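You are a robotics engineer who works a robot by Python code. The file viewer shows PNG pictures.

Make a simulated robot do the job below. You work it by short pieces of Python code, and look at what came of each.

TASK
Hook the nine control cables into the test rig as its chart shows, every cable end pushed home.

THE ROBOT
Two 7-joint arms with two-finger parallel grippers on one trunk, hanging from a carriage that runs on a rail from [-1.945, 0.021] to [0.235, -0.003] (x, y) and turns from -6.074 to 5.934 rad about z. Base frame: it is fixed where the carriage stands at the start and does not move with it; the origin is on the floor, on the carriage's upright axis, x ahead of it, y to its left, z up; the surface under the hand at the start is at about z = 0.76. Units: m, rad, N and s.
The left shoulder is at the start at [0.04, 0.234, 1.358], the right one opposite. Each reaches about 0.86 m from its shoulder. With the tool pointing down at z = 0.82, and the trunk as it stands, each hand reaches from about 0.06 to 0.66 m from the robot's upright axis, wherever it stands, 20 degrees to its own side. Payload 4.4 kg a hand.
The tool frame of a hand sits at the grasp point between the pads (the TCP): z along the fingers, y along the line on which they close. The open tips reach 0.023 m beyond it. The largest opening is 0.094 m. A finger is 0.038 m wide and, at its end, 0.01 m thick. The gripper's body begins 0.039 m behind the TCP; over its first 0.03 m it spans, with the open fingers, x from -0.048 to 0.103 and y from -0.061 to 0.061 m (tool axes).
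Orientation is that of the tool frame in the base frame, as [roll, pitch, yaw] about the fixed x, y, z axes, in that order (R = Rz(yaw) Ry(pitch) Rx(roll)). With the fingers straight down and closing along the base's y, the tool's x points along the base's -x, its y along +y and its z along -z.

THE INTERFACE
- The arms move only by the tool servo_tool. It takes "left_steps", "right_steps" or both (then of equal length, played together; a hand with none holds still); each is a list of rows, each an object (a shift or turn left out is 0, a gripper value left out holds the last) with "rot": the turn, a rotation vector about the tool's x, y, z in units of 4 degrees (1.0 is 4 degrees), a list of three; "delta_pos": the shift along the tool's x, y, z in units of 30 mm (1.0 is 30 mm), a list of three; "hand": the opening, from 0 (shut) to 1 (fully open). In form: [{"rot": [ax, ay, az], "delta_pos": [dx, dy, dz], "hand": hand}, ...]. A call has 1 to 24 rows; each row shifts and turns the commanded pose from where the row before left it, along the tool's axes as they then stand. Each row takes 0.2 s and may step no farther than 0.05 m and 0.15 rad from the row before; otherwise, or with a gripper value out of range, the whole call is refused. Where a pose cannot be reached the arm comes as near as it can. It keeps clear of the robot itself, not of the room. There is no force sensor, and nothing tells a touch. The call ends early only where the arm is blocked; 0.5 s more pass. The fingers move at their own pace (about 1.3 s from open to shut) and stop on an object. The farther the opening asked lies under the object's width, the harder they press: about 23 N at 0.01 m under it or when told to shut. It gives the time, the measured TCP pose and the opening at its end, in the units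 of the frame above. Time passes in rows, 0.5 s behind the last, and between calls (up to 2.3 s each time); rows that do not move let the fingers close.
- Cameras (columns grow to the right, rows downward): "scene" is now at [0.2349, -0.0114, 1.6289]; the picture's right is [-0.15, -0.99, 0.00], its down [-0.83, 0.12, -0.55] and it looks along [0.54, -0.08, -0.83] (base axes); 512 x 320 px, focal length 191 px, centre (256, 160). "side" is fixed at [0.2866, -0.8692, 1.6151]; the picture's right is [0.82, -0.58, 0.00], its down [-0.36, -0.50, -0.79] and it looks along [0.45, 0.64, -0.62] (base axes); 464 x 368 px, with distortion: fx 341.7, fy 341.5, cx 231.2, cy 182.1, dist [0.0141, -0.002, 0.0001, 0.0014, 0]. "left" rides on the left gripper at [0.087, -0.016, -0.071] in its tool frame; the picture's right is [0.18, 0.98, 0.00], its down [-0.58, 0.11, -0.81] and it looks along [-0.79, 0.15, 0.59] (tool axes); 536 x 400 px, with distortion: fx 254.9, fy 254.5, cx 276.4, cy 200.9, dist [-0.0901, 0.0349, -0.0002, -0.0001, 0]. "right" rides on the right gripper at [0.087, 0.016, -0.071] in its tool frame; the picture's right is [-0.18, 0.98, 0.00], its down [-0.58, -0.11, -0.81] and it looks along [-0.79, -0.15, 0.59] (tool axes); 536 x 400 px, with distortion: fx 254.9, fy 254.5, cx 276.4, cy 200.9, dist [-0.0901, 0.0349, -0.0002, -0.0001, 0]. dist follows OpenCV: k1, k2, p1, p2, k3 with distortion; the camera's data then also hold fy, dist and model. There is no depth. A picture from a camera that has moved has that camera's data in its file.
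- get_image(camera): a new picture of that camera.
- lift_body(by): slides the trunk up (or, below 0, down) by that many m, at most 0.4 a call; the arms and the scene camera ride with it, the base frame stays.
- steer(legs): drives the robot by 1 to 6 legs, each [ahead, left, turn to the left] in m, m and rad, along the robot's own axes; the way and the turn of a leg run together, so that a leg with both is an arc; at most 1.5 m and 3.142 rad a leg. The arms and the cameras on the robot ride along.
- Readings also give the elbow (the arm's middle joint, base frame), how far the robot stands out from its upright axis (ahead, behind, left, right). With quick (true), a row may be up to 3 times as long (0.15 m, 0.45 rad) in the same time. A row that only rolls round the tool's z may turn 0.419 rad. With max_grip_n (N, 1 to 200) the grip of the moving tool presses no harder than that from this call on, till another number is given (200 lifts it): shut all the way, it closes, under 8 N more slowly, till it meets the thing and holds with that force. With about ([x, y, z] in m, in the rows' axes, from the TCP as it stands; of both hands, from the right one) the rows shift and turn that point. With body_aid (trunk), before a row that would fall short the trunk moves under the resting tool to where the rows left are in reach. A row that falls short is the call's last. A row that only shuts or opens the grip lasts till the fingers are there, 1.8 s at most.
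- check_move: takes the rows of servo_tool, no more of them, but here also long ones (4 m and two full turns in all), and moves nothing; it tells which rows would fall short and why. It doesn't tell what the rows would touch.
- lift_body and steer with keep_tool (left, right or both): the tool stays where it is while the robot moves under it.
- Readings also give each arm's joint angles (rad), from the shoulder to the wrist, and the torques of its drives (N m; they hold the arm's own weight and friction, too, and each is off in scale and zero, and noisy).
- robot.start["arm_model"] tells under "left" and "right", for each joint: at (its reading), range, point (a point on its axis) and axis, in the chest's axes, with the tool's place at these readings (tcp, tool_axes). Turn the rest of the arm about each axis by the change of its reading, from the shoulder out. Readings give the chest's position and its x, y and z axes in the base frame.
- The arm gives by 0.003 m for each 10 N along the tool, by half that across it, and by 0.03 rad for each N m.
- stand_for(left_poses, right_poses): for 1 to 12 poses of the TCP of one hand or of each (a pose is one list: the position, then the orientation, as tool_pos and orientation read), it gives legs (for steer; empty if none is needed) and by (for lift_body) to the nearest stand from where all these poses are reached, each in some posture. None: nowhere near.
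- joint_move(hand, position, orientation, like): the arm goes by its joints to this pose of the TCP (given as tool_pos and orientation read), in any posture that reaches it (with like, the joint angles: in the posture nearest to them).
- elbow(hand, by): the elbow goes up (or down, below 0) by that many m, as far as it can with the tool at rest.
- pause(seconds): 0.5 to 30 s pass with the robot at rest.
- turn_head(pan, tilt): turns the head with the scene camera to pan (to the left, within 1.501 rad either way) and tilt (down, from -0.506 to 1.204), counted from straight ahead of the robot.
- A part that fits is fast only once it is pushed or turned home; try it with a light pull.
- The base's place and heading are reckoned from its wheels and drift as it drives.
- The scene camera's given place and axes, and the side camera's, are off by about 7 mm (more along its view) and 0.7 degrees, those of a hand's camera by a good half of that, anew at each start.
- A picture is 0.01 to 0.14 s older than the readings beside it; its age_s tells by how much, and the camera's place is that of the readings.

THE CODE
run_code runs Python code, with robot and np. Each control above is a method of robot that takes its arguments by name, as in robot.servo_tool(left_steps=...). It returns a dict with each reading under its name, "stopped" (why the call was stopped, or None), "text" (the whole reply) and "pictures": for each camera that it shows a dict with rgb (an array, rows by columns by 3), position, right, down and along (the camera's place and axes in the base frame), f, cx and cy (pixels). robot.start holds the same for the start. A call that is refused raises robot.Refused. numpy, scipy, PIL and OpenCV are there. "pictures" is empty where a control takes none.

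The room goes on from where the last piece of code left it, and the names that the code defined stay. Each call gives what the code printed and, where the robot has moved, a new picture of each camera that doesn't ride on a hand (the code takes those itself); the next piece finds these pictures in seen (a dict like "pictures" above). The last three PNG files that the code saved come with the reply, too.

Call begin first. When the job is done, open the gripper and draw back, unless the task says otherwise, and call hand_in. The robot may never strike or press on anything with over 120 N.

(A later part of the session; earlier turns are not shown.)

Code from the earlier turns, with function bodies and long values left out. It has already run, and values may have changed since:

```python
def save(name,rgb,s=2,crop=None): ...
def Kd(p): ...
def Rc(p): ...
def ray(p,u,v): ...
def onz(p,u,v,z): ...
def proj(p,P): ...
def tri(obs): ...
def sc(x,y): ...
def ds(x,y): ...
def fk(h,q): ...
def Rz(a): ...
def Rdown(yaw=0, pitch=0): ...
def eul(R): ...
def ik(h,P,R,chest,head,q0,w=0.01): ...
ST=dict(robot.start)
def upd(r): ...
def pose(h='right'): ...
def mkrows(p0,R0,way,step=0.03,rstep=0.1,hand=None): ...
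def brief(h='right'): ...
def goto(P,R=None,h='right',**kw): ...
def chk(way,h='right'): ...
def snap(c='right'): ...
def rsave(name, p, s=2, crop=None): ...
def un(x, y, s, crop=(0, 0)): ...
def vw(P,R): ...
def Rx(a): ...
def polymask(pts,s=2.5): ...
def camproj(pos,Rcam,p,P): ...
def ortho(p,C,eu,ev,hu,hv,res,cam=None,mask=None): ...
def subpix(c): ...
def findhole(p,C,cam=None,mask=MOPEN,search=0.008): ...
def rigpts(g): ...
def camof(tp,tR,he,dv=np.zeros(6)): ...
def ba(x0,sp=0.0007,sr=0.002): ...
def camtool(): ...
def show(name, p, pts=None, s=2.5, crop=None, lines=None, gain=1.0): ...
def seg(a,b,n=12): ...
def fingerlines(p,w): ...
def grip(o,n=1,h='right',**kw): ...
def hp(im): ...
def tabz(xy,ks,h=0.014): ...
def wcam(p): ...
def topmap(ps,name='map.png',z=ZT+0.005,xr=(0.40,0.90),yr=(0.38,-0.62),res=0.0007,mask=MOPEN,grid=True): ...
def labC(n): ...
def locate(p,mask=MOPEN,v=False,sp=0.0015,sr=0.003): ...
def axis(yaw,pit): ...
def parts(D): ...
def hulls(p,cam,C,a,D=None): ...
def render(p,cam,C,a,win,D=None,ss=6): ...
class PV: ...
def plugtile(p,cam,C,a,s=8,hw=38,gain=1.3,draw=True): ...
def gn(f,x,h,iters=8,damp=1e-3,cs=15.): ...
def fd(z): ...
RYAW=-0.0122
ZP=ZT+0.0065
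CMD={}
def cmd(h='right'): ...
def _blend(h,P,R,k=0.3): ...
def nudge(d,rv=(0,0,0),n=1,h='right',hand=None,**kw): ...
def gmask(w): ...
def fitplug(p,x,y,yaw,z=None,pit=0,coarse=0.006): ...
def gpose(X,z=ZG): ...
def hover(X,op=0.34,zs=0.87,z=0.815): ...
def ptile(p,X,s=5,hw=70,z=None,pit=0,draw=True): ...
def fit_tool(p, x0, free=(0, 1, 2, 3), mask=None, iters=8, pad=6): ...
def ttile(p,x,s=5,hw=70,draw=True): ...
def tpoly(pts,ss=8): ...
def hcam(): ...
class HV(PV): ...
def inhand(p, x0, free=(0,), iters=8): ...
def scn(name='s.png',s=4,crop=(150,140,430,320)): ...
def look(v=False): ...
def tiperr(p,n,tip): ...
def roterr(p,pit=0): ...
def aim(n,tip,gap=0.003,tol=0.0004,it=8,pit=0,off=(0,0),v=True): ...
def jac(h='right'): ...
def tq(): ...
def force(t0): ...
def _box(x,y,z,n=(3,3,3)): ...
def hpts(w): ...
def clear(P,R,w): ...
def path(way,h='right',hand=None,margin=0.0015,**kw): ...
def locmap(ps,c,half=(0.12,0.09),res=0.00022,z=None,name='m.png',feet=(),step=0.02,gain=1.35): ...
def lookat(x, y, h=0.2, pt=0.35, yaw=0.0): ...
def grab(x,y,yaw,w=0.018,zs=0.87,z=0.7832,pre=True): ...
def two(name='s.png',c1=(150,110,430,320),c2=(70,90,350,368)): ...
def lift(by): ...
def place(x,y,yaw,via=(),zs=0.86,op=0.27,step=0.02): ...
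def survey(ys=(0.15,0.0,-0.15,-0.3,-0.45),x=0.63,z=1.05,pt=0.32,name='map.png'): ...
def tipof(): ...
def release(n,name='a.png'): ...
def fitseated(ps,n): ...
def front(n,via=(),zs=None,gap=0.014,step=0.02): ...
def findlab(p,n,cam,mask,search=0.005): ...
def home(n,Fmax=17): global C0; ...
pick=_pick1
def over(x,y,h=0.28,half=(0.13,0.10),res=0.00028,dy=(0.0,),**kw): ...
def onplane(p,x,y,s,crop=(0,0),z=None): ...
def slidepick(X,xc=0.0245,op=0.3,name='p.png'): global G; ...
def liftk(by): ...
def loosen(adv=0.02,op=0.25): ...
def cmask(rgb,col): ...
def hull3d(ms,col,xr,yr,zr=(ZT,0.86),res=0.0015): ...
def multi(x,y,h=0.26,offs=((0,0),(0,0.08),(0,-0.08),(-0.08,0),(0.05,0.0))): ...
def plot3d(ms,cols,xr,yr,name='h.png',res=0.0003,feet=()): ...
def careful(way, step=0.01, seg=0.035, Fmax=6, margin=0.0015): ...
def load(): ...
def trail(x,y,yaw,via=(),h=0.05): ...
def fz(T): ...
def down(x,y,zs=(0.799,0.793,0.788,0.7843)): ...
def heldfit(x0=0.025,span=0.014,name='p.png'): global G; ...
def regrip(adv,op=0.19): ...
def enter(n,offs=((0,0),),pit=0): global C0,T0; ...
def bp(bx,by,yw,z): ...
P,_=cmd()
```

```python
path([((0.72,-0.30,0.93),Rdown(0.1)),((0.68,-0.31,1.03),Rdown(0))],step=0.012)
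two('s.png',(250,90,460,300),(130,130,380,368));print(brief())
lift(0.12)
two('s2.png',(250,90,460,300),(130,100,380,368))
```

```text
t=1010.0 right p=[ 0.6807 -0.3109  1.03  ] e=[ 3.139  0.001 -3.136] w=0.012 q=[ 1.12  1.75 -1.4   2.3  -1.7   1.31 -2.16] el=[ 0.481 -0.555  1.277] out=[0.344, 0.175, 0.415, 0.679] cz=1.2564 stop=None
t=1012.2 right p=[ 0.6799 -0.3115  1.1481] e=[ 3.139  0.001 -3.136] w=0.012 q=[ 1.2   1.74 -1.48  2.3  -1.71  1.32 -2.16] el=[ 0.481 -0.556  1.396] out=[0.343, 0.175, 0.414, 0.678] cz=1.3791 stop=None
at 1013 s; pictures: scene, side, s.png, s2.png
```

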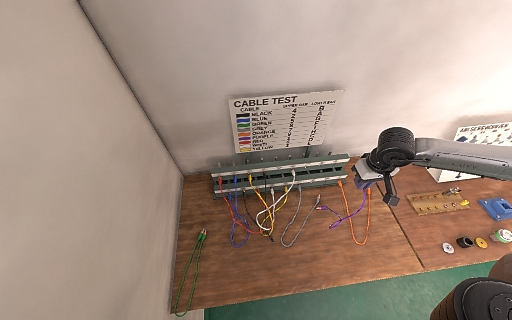

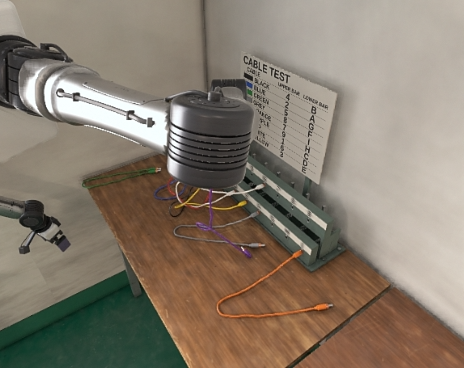

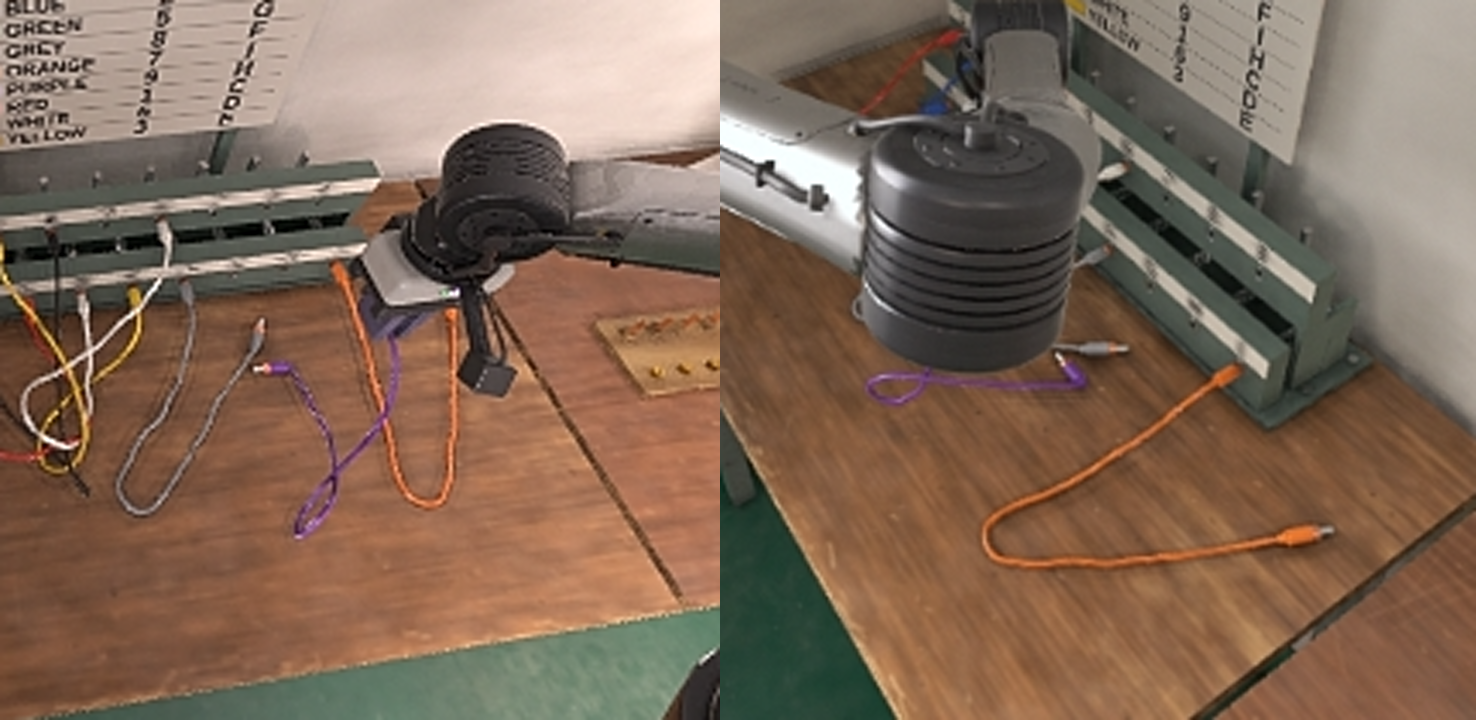

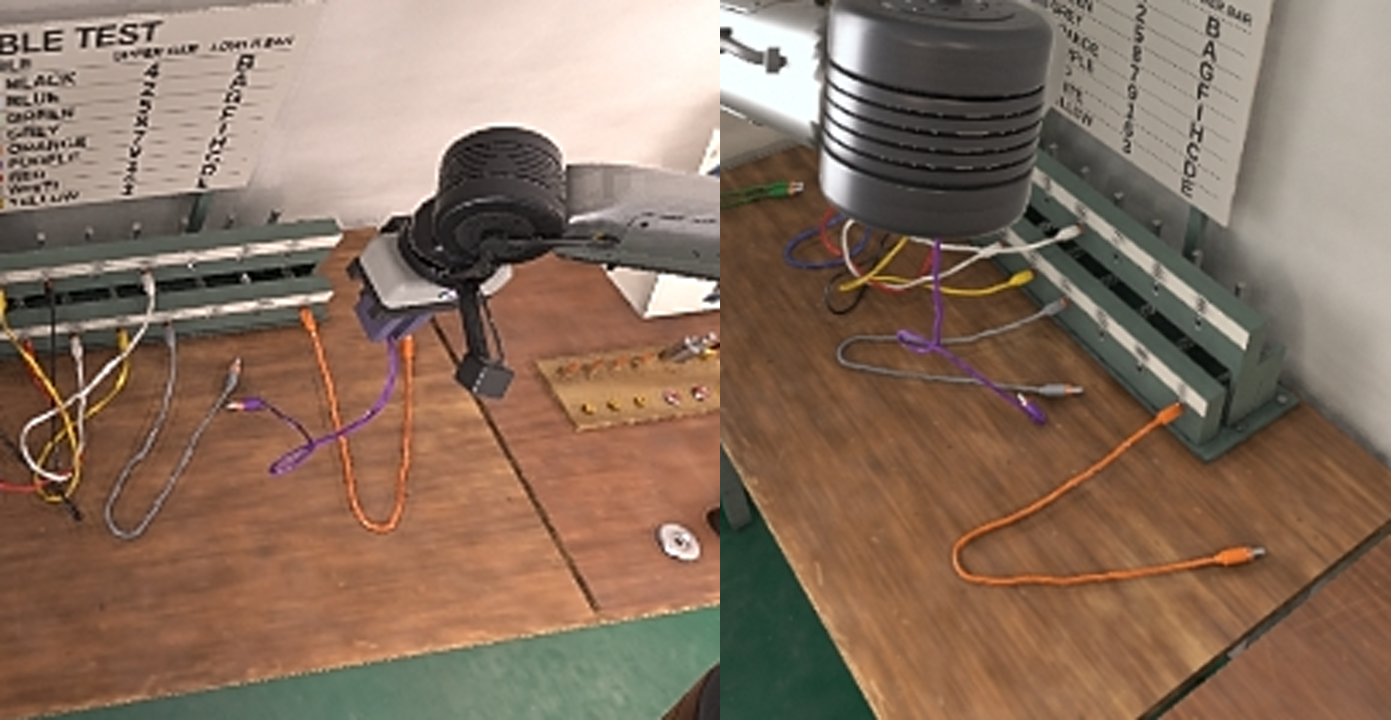

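```python
P,_=cmd();path([((0.655,-0.31,P[2]+0.03),None)],step=0.01)
lift(0.10)
two('s.png',(250,90,460,300),(130,70,380,368))
lift(0.09)
two('s2.png',(250,90,460,300),(130,40,380,368))
```

```text
t=1016.0 right p=[ 0.6551 -0.31    1.2777] e=[ 3.139  0.001 -3.136] w=0.012 q=[ 1.24  1.82 -1.44  2.39 -1.66  1.38 -2.14] el=[ 0.453 -0.562  1.504] out=[0.32, 0.175, 0.414, 0.676] cz=1.479 stop=None
t=1019.1 right p=[ 0.6549 -0.311   1.3676] e=[ 3.139  0.001 -3.136] w=0.012 q=[ 1.24  1.82 -1.43  2.4  -1.65  1.39 -2.14] el=[ 0.456 -0.566  1.588] out=[0.32, 0.176, 0.415, 0.676] cz=1.5663 stop=None
at 1020 s; pictures: scene, side, s.png, s2.png
```

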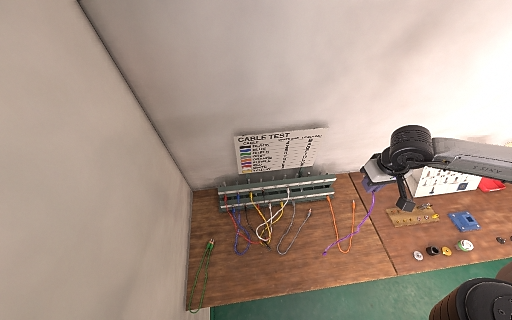

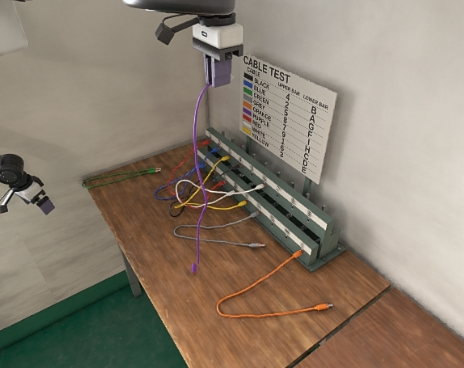

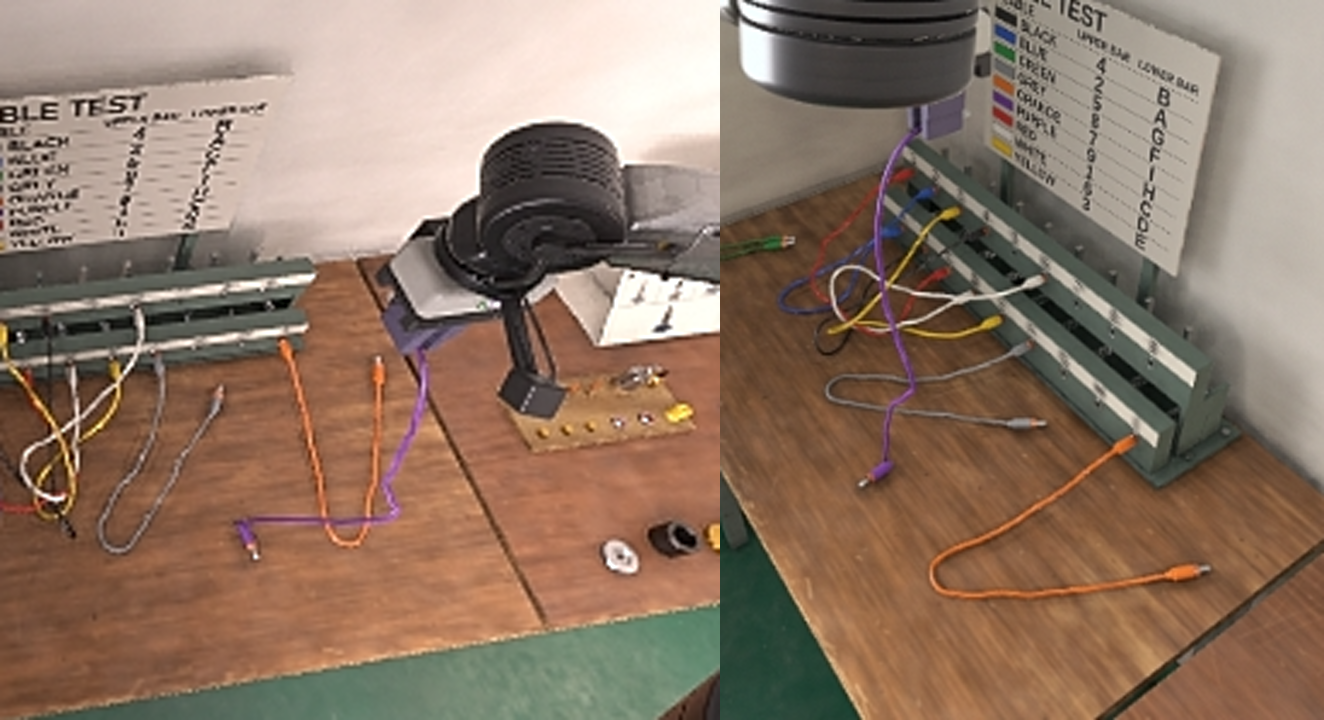

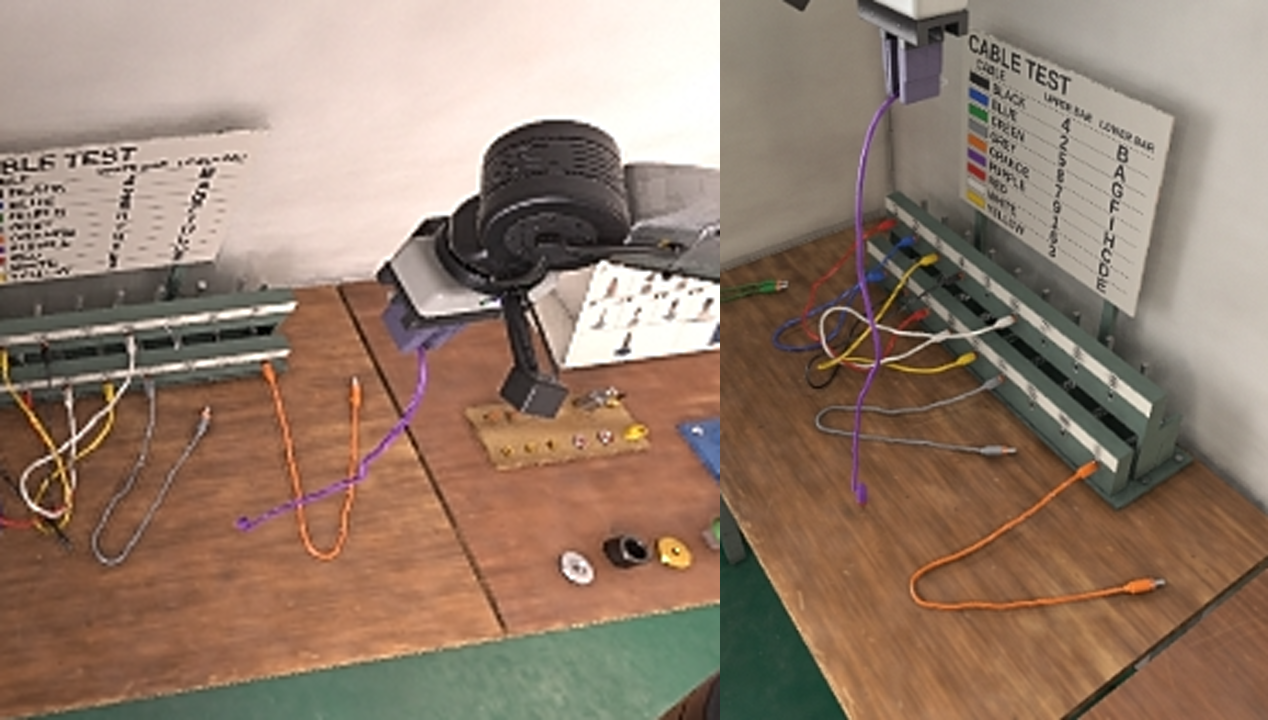

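```python
am=robot.start['arm_model']['right'];print([np.round(j['range'],2).tolist() for j in am['joints']] if 'joints' in am else am)
for x in (0.60,0.63):
    way=[((0.66,-0.22,1.37),None),((x,-0.12,1.365),None),((x,-0.16,1.335),None),((x,-0.22,1.29),None),((x,-0.33,1.19),None),((x,-0.42,1.10),None)]
    print(x,chk(way)['text'][:500])
```

```text
{'at': [1.47637, 0.73932, -1.13237, 1.59994, -1.63433, 1.94639, -2.30872], 'range': [[-1.15192, 2.96706], [-0.40143, 2.56563], [-2.56563, 2.56563], [0.03491, 2.51327], [-2.86234, 2.86234], [-2.00713, 2.00713], [-3.00197, 3.00197]], 'point': [[0.04, -0.1614, 0.0], [0.04, -0.2343, 0.0], [0.1226, -0.3101, -0.0078], [0.3357, -0.4658, -0.0147], [0.4245, -0.4145, 0.0217], [0.563, -0.2621, 0.1029], [0.563, -0.2621, 0.0479]], 'axis': [[0.0, -1.0, 0.0], [-0.0943, 0.0, -0.9955], [0.7356, -0.6738, -0.0697], [-0.1994, -0.3137, 0.9284], [0.6256, 0.6884, 0.3669], [-0.74, 0.6726, -0.0001], [0.0002, 0.0001, -1.0]], 'slides': [False, False, False, False, False, False, False], 'tcp': [0.563, -0.2621, -0.0591], 'tool_axes': [[-1.0, -0.0002, -0.0002], [-0.0002, 1.0, 0.0001], [0.0002, 0.0001, -1.0]]}
0.6 right hand would fall short: row 2, 3, 4, 5, 6 (row 2: joint 4 at its end (1 is at the shoulder); short by 0.01 m and 0.0 rad; another posture of the arm reaches the last pose; with body_aid the robot looks for a place from which the rows are in reach)
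0.63 every row is in reach
at 1024 s; pictures: scene, side
```

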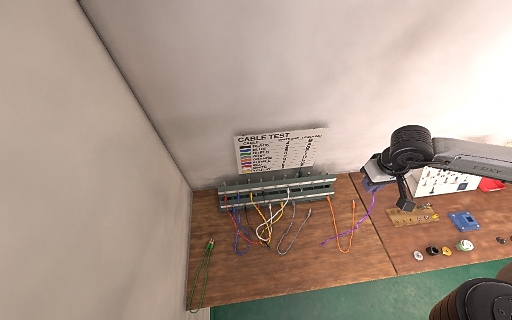

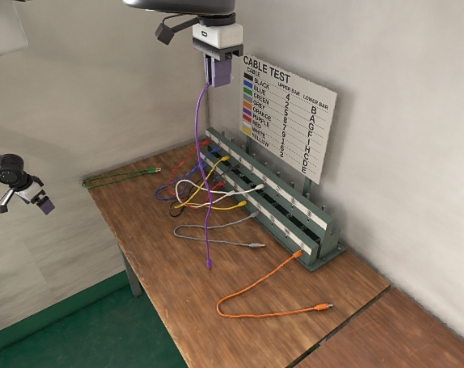

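```python
lift(0.055)
Rp=Rdown(0,-0.15)
way=[((0.63,-0.22,1.41),Rp),((0.60,-0.135,1.385),None)]
print(chk(way+[((0.60,-0.17,1.335),None),((0.60,-0.23,1.29),None),((0.60,-0.33,1.19),None),((0.61,-0.41,1.11),None)])['text'][:300])
path(way,step=0.008);upd(robot.pause(seconds=8));print(brief())
two('s.png',(220,120,430,320),(100,40,350,368))
```

```text
t=1027.6 right p=[ 0.6537 -0.3112  1.4223] e=[ 3.139  0.001 -3.136] w=0.012 q=[ 1.24  1.82 -1.44  2.39 -1.66  1.38 -2.14] el=[ 0.457 -0.564  1.65 ] out=[0.32, 0.174, 0.413, 0.676] cz=1.6247 stop=None
right hand would fall short: row 1, 2, 3, 4 (row 1: joint 4 at its end (1 is at the shoulder); short by 0.044 m and 0.07 rad; another posture of the arm reaches the last pose; with body_aid the robot looks for a place from which the rows are in reach)
SHORT t: 1029.9
left_tool_pos: [0.2591, 0.2454, 0.8848]
left_orientation: [-3.141, 0.202, -2.735]
left_grip_width: 0.094
left_joint angles: [-0.438, 0.312, -0.527, 1.358, -0.138, -0.665, 0.703]
left_joint torques: [-0.99, 3.29, 0.97, 5.88, 0.03, 0.16, -0.12]
left_elbow: [0.0126, 0.268, 1.2871]
right_tool_pos: [0.6425, -0.2613, 1.4164]
right_orientation: [3.141, 0.074, -3.139]
right_grip_width: 0.012
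right_joint angles: [1.216, 1.709, -1.436, 2.508, -1.792, 1.379, -1.902]
right_joint torques: [5.9, 5.82, 6.54, 0.08, -0.19, -0.03, 0.04]
right_elbow: [0.4926, -0.5511, 1.6382]
right hand out of reach, approached as far as the arm can: row 7 (row 7: joint 4 at its end (1 is at the shoulder); short by 0.004 m and 0.0 rad)
right joints allow a turn about the tool's z of: [4.887, -1.047]
trunk travel left (down, up): [-0.762, 0.008]
robot x, y, heading: [0.2263, -0.0071, 0.408]
stands out: [0.323, 0.174, 0.413, 0.681]
chest position: [0.2299, -0.0028, 1.6247]
chest axes: [[0.9166, 0.3998, 0.0], [-0.3998, 0.9166, 0.0001], [0.0, -0.0001, 1.0]]
head pan, tilt: [-0.55, 0.951]
Traceback (most recent call last):
  File "code138", line 5, in <module>
    path(way,step=0.008);upd(robot.pause(seconds=8));print(brief())
    ~~~~^^^^^^^^^^^^^^^^
  File "code38", line 22, in path
    return _path0(way,h,hand=hand,**kw)
  File "code25", line 19, in path
    if np.linalg.norm(pose(h)[0]-way[-1][0])>0.008: print('SHORT',r['text']);raise Exception('short')
                                                                             ^^^^^^^^^^^^^^^^^^^^^^^^
Exception: short
at 1030 s; pictures: scene, side
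```

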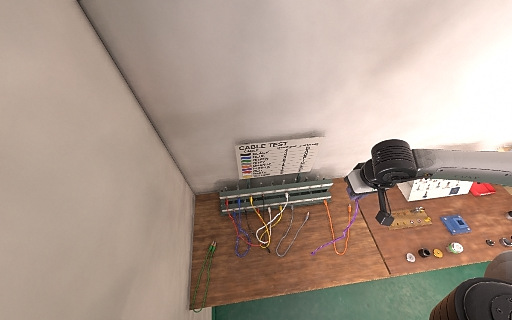

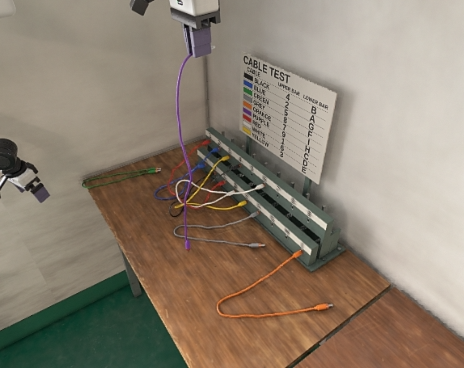

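```python
CMD.clear();Rp=Rdown(0,-0.25)
way=[((0.65,-0.26,1.40),Rp),((0.632,-0.20,1.38),None),((0.61,-0.135,1.372),None)]
t=chk(way+[((0.605,-0.17,1.335),None),((0.60,-0.23,1.29),None),((0.60,-0.33,1.19),None),((0.61,-0.41,1.11),None)])['text'];print(t[:300])
if 'every row' in t:
    path(way,step=0.007);upd(robot.pause(seconds=8));print(brief())
    two('s.png',(220,120,430,320),(100,40,350,368))
```

```text
right hand would fall short: row 1, 2, 3, 4, 5, 6 (row 1: joint 4 at its end (1 is at the shoulder); short by 0.016 m and 0.157 rad; another posture of the arm reaches the last pose; with body_aid the robot looks for a place from which the rows are in reach)
at 1033 s; pictures: scene, side
```

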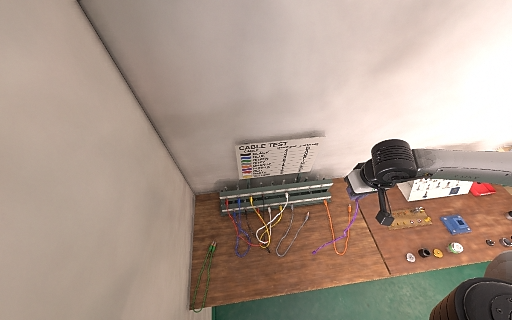

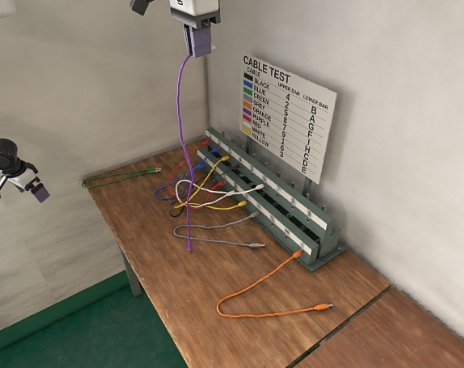

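```python
Rp=Rdown(0,0.25);print(Rp[:,2])
way=[((0.65,-0.26,1.40),Rp),((0.63,-0.20,1.38),None),((0.607,-0.135,1.372),None)]
t=chk(way+[((0.605,-0.17,1.335),None),((0.60,-0.23,1.29),None),((0.60,-0.33,1.19),None),((0.61,-0.41,1.11),None)])['text'];print(t[:300])
if 'every row' in t:
    path(way,step=0.007);upd(robot.pause(seconds=8));print(brief())
    two('s.png',(220,120,430,320),(100,40,350,368))
```

```text
[-0.2474  0.     -0.9689]
every row is in reach
t=1046.2 right p=[ 0.6097 -0.1358  1.3705] e=[-3.137 -0.245  3.136] w=0.012 q=[ 1.15  1.23 -1.47  2.4  -1.63  1.48 -1.57] el=[ 0.629 -0.46   1.57 ] out=[0.391, 0.172, 0.412, 0.645] cz=1.6285 stop=None
at 1046 s; pictures: scene, side, s.png
```

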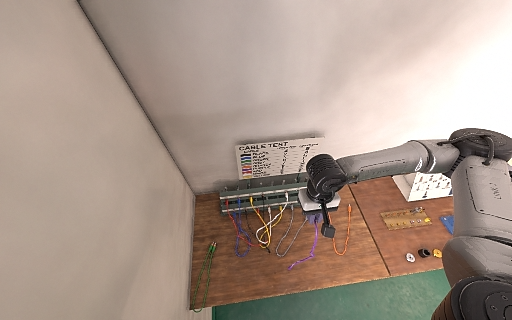

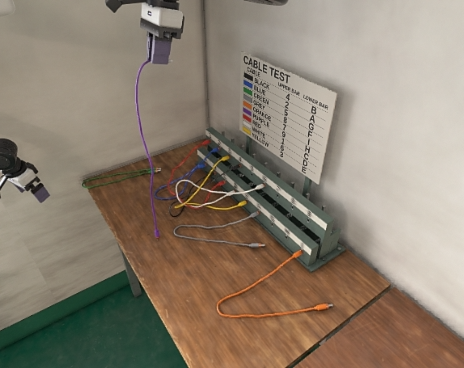

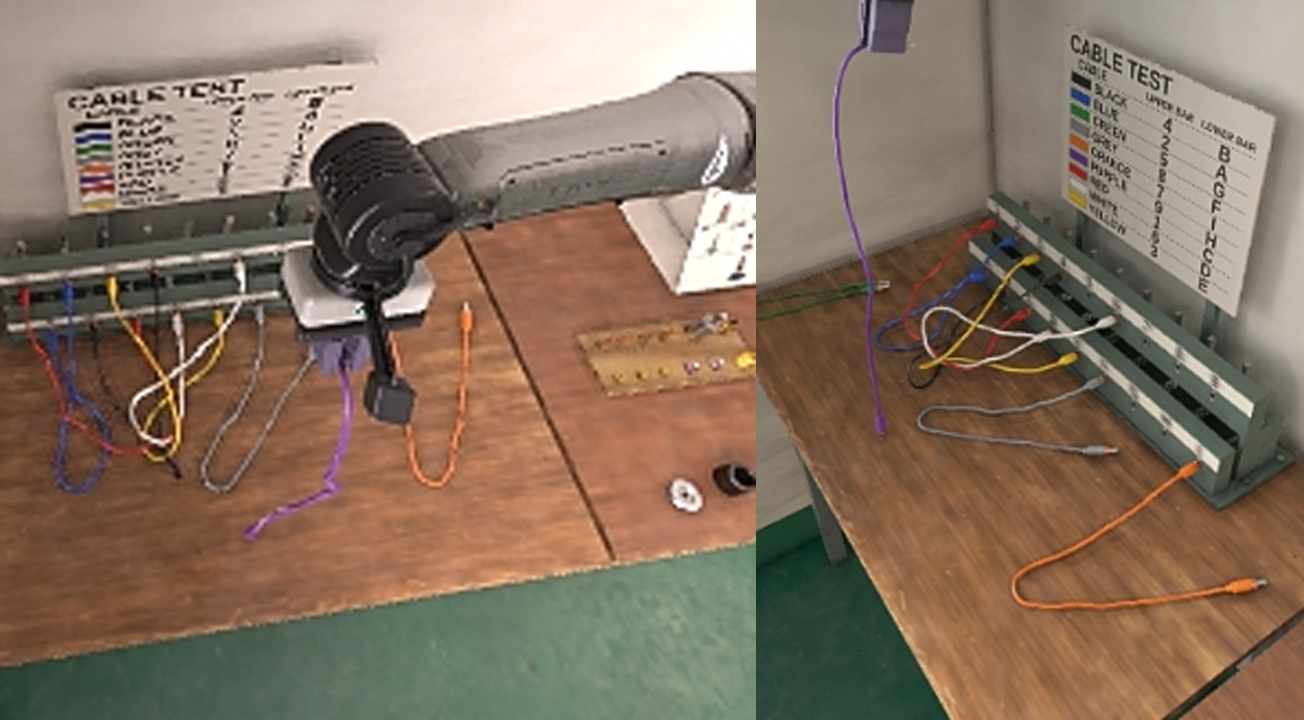

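```python
path([((0.61,-0.14,1.352),None),((0.605,-0.18,1.335),None),((0.60,-0.24,1.30),None)],step=0.008)
two('s.png',(220,120,430,320),(100,40,350,368))
path([((0.60,-0.33,1.21),None),((0.61,-0.39,1.13),None)],step=0.01)
two('s2.png',(220,120,430,320),(100,40,350,368));print(brief())
```

```text
t=1056.9 right p=[ 0.6115 -0.3897  1.1318] e=[-3.139 -0.247  3.136] w=0.012 q=[ 0.67  1.46 -1.74  1.8  -1.79  0.74 -2.33] el=[ 0.544 -0.521  1.564] out=[0.29, 0.172, 0.412, 0.668] cz=1.6285 stop=None
at 1058 s; pictures: scene, side, s.png, s2.png
```

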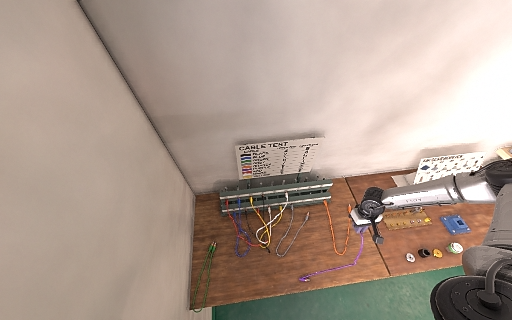

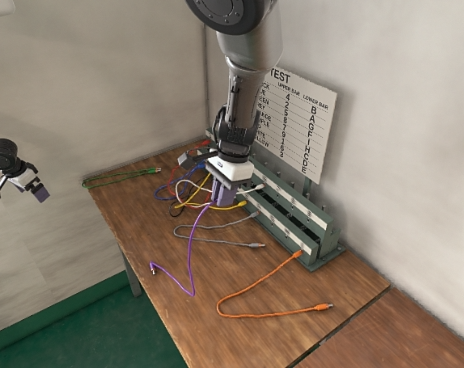

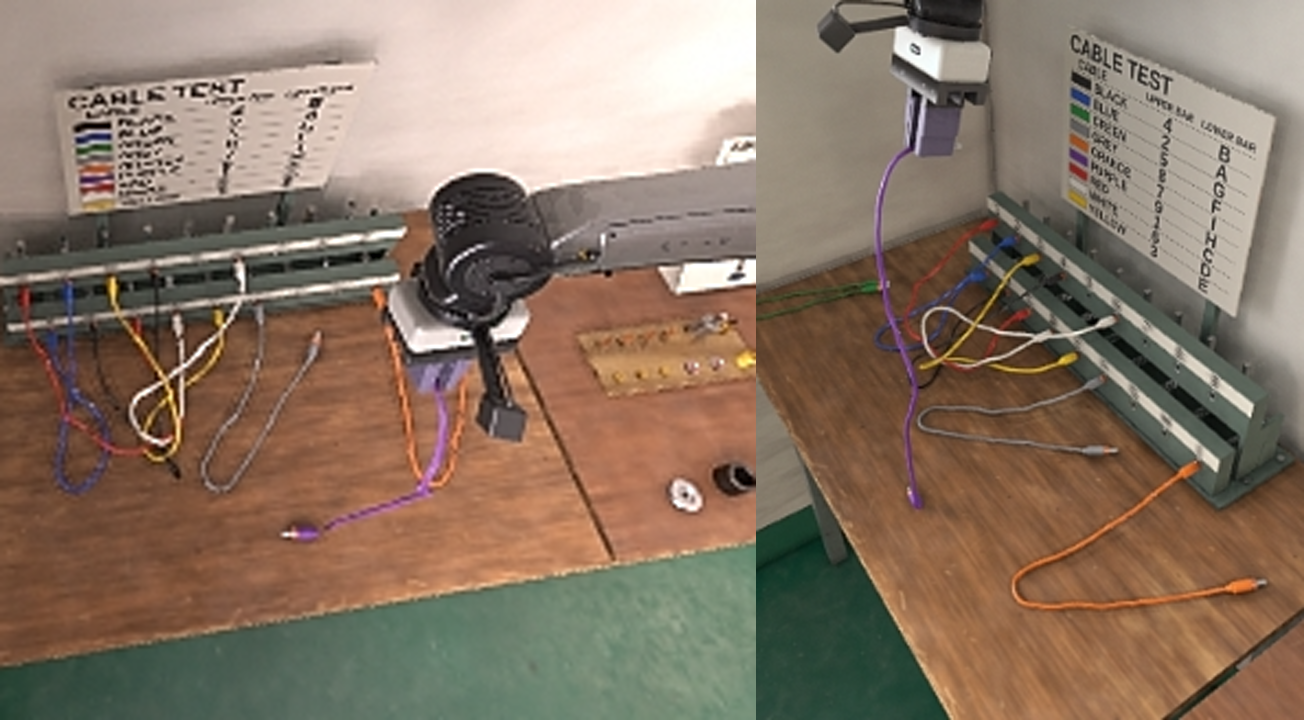

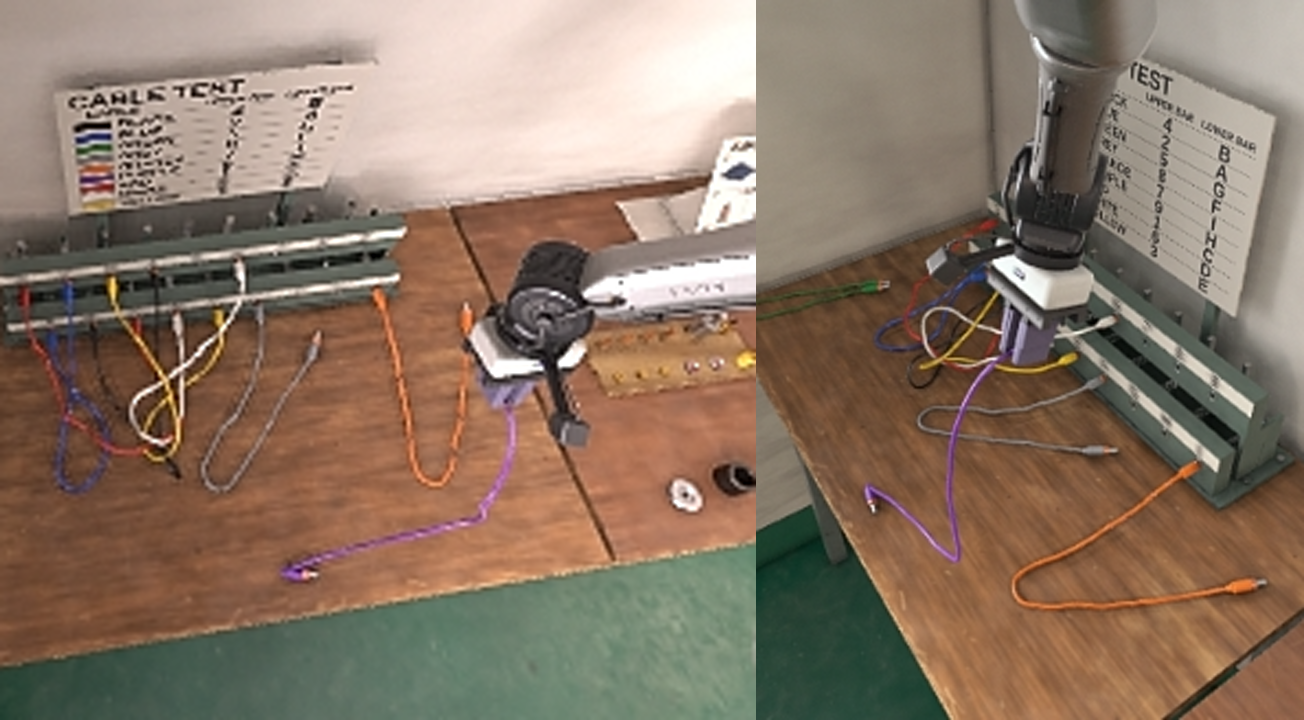

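```python
path([((0.69,-0.43,1.08),Rdown(0))],step=0.01)
liftk(1.258-ST['chest position'][2])
two('s.png',(220,110,450,320),(100,130,350,368))
path([((0.76,-0.41,0.96),Rdown(0)),((0.805,-0.37,0.86),None)],step=0.012)
two('s2.png',(220,110,450,320),(100,130,350,368));print(brief())
```

```text
t=1069.8 right p=[ 0.6914 -0.4299  1.0814] e=[3.137 0.005 3.14 ] w=0.012 q=[ 1.07  1.99 -1.29  2.1  -1.49  1.31 -2.6 ] el=[ 0.405 -0.569  1.325] out=[0.303, 0.174, 0.414, 0.658] cz=1.2576 stop=None
t=1075.2 right p=[ 0.8062 -0.3716  0.8601] e=[-3.137  0.002  3.14 ] w=0.012 q=[ 0.86  1.41 -1.45  1.6  -1.72  1.   -2.5 ] el=[ 0.569 -0.506  1.201] out=[0.432, 0.174, 0.413, 0.659] cz=1.2576 stop=None
at 1075 s; pictures: scene, side, s.png, s2.png
```

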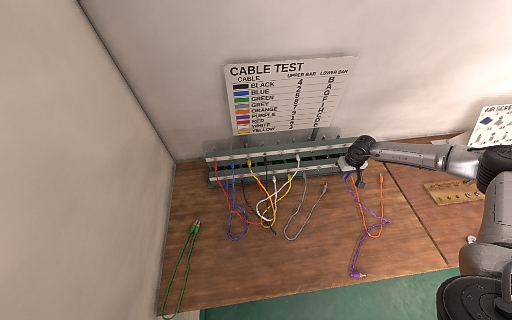

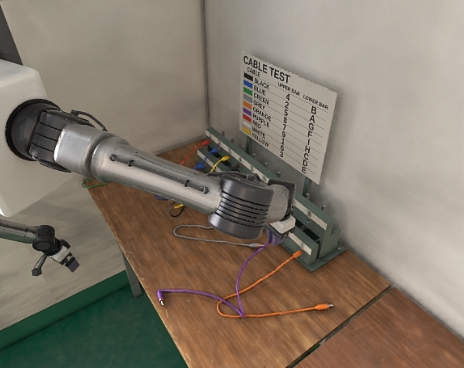

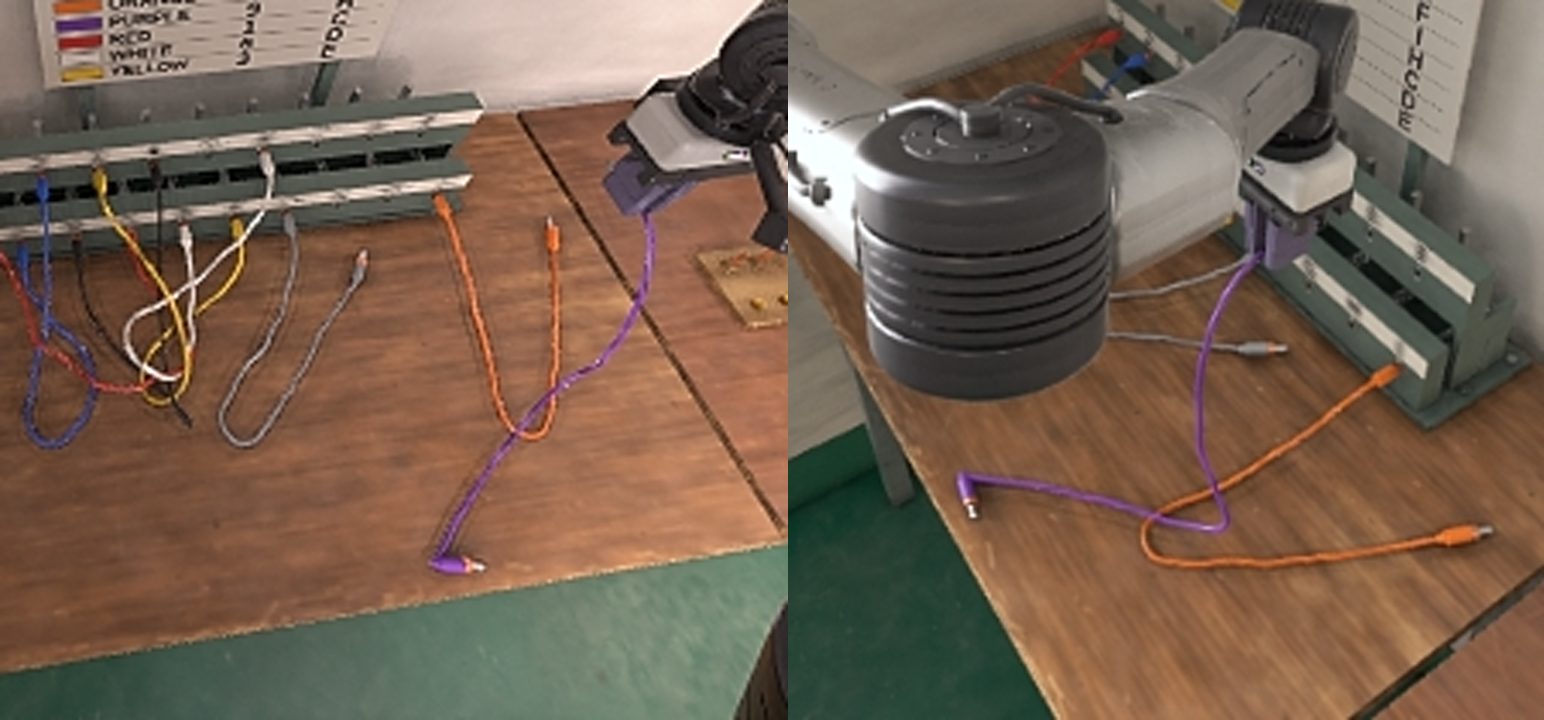

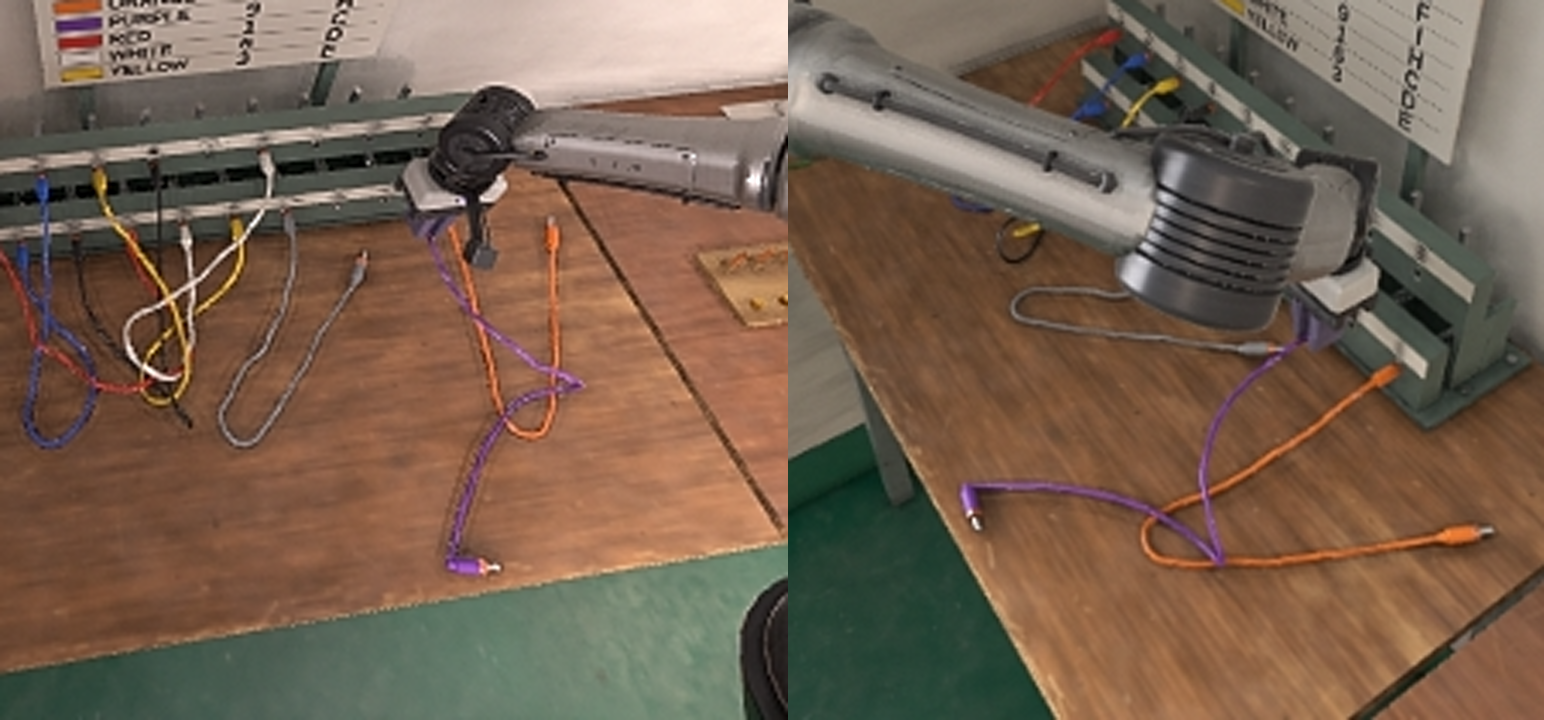

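```python
path([((0.815,-0.361,0.845),Rdown(RYAW))],step=0.008)
ok=front('H',zs=0.84,step=0.008)
two('s.png',(220,110,450,320),(100,130,350,368))
if ok and enter('H') and home('H'): release('H')
```

```text
loc G rms 0.0 dv [-0.5  0.4 -0.7 -0.2  0.2  0.2] sd [1.28 0.47 0.86]
in hand x 24.49 was 23.7 pitch fit -0.005 w 0.012
aimed True [-3.49 -0.   -0.32] 1 [1.25 0.48 0.91]
    1.5 [ 0.13 -0.84  0.96] [-1.4  0.2  2.8]
    4.0 [2.79 0.04 0.34] [ 1.7 -0.8  2.8]
    6.5 [3.62 0.02 0.37] [3.2 0.1 2.6]
    9.0 [ 5.87 -0.07  0.61] [3.3 0.2 2.6]
push 12:7.9/6N 15:8.9/9N 16:9.2/10N 18:13.5/9N 20:14.0/10N 21:14.0/14N 23:14.0/16N 24:14.1/18N end [14.11  0.11 -0.16]
relaxed [14.15  0.1  -0.14] [1.6 1.6 0.8]
seated H [0.24 0.   0.  ] [-0.019 -0.017] 10.3 [2, 6, 6]
at 1091 s; pictures: scene, side, g.png, s.png, a.png
```

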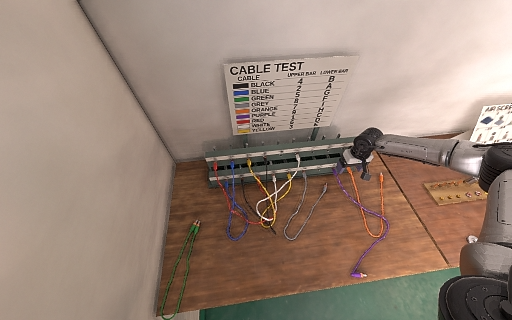

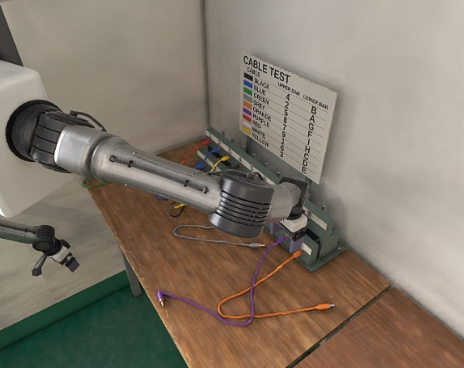

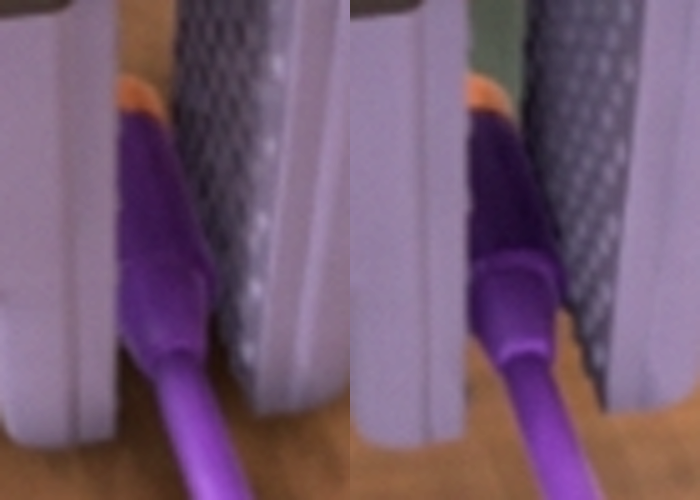

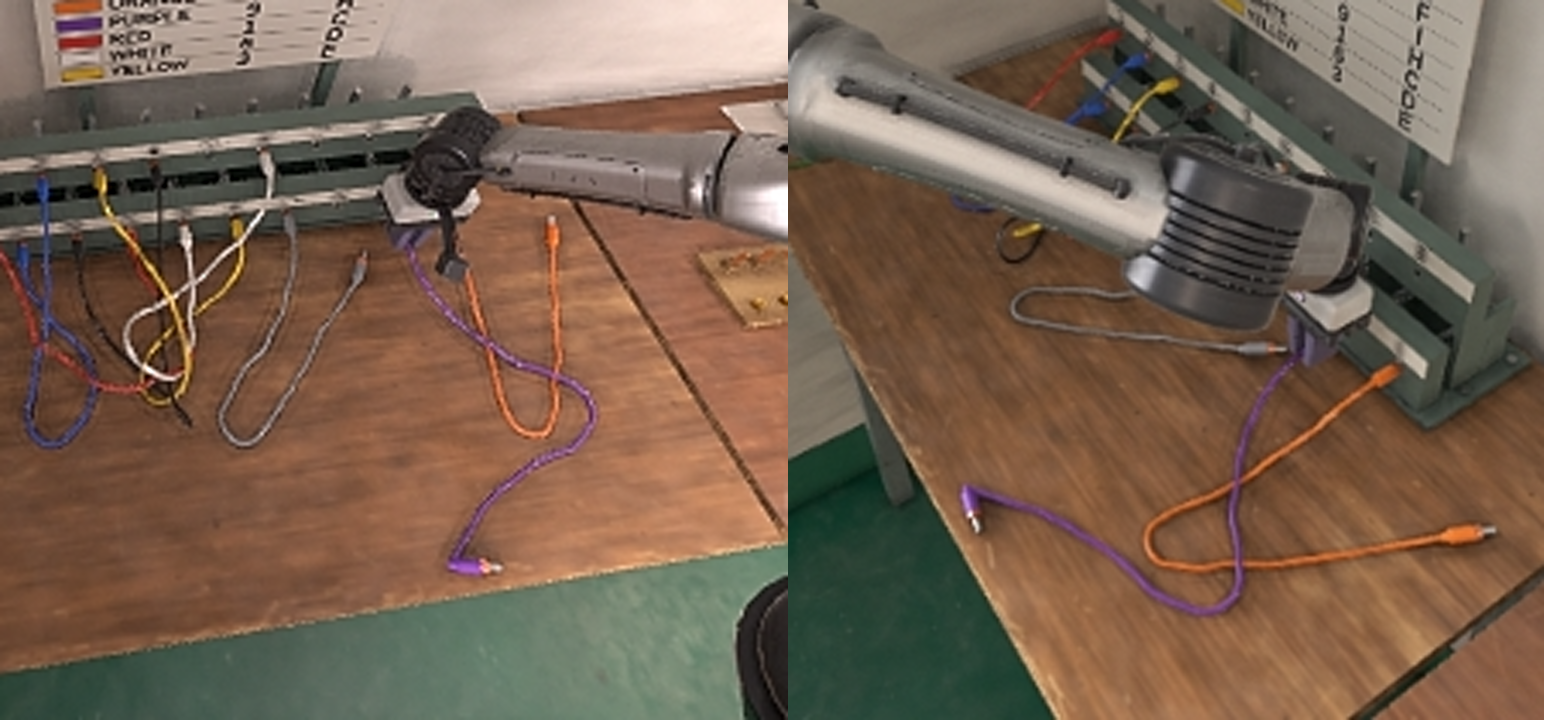

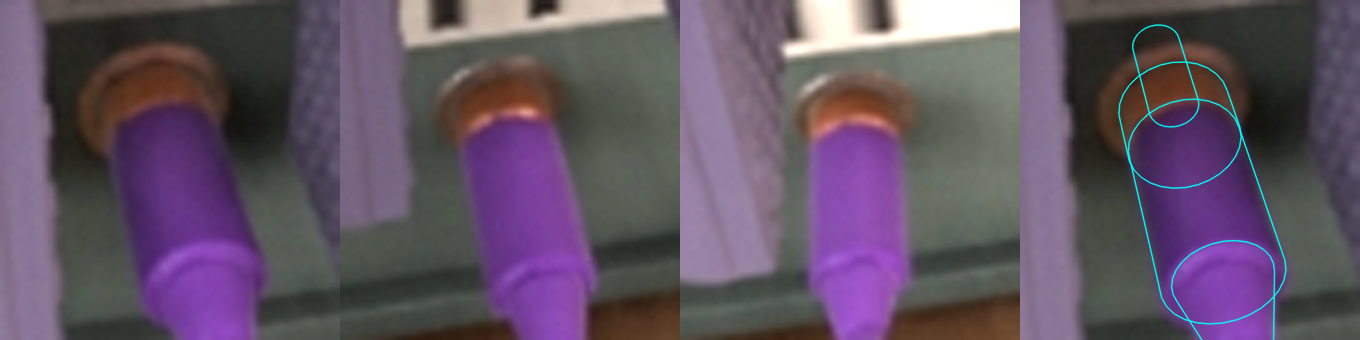

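```python
P,_=cmd();path([((P[0]-0.04,P[1],0.92),None)],step=0.03)
liftk(0.13)
way=[((0.65,-0.38,0.93),Rdown(-0.6)),((0.52,-0.36,0.90),Rdown(-1.3)),((0.46,-0.33,0.89),Rdown(-1.7,0.15))]
t=chk(way+[((0.455,-0.33,0.785),Rdown(-1.7))])['text'];print(t[:300])
if 'every row' in t:
    path(way,step=0.03,hand=0.8);p=look();print(brief())
    locmap([p],(0.48,-0.36),(0.10,0.08),res=0.0002,z=ZP);show('r.png',p,s=2)
```

```text
t=1094.9 right p=[ 0.7869 -0.3975  0.9174] e=[-3.139 -0.001  3.13 ] w=0.075 q=[ 0.81  1.35 -1.58  1.48 -1.69  0.81 -2.55] el=[ 0.574 -0.496  1.308] out=[0.406, 0.175, 0.416, 0.66] cz=1.385 stop=None
every row is in reach
t=1099.5 right p=[ 0.4621 -0.3294  0.8921] e=[-3.14  -0.154  1.443] w=0.075 q=[-0.98  1.32 -0.37  2.18 -2.86  0.62  0.1 ] el=[ 0.44  -0.559  1.304] out=[0.283, 0.174, 0.414, 0.674] cz=1.3878 stop=None
at 1100 s; pictures: scene, side, m.png, r.png
```

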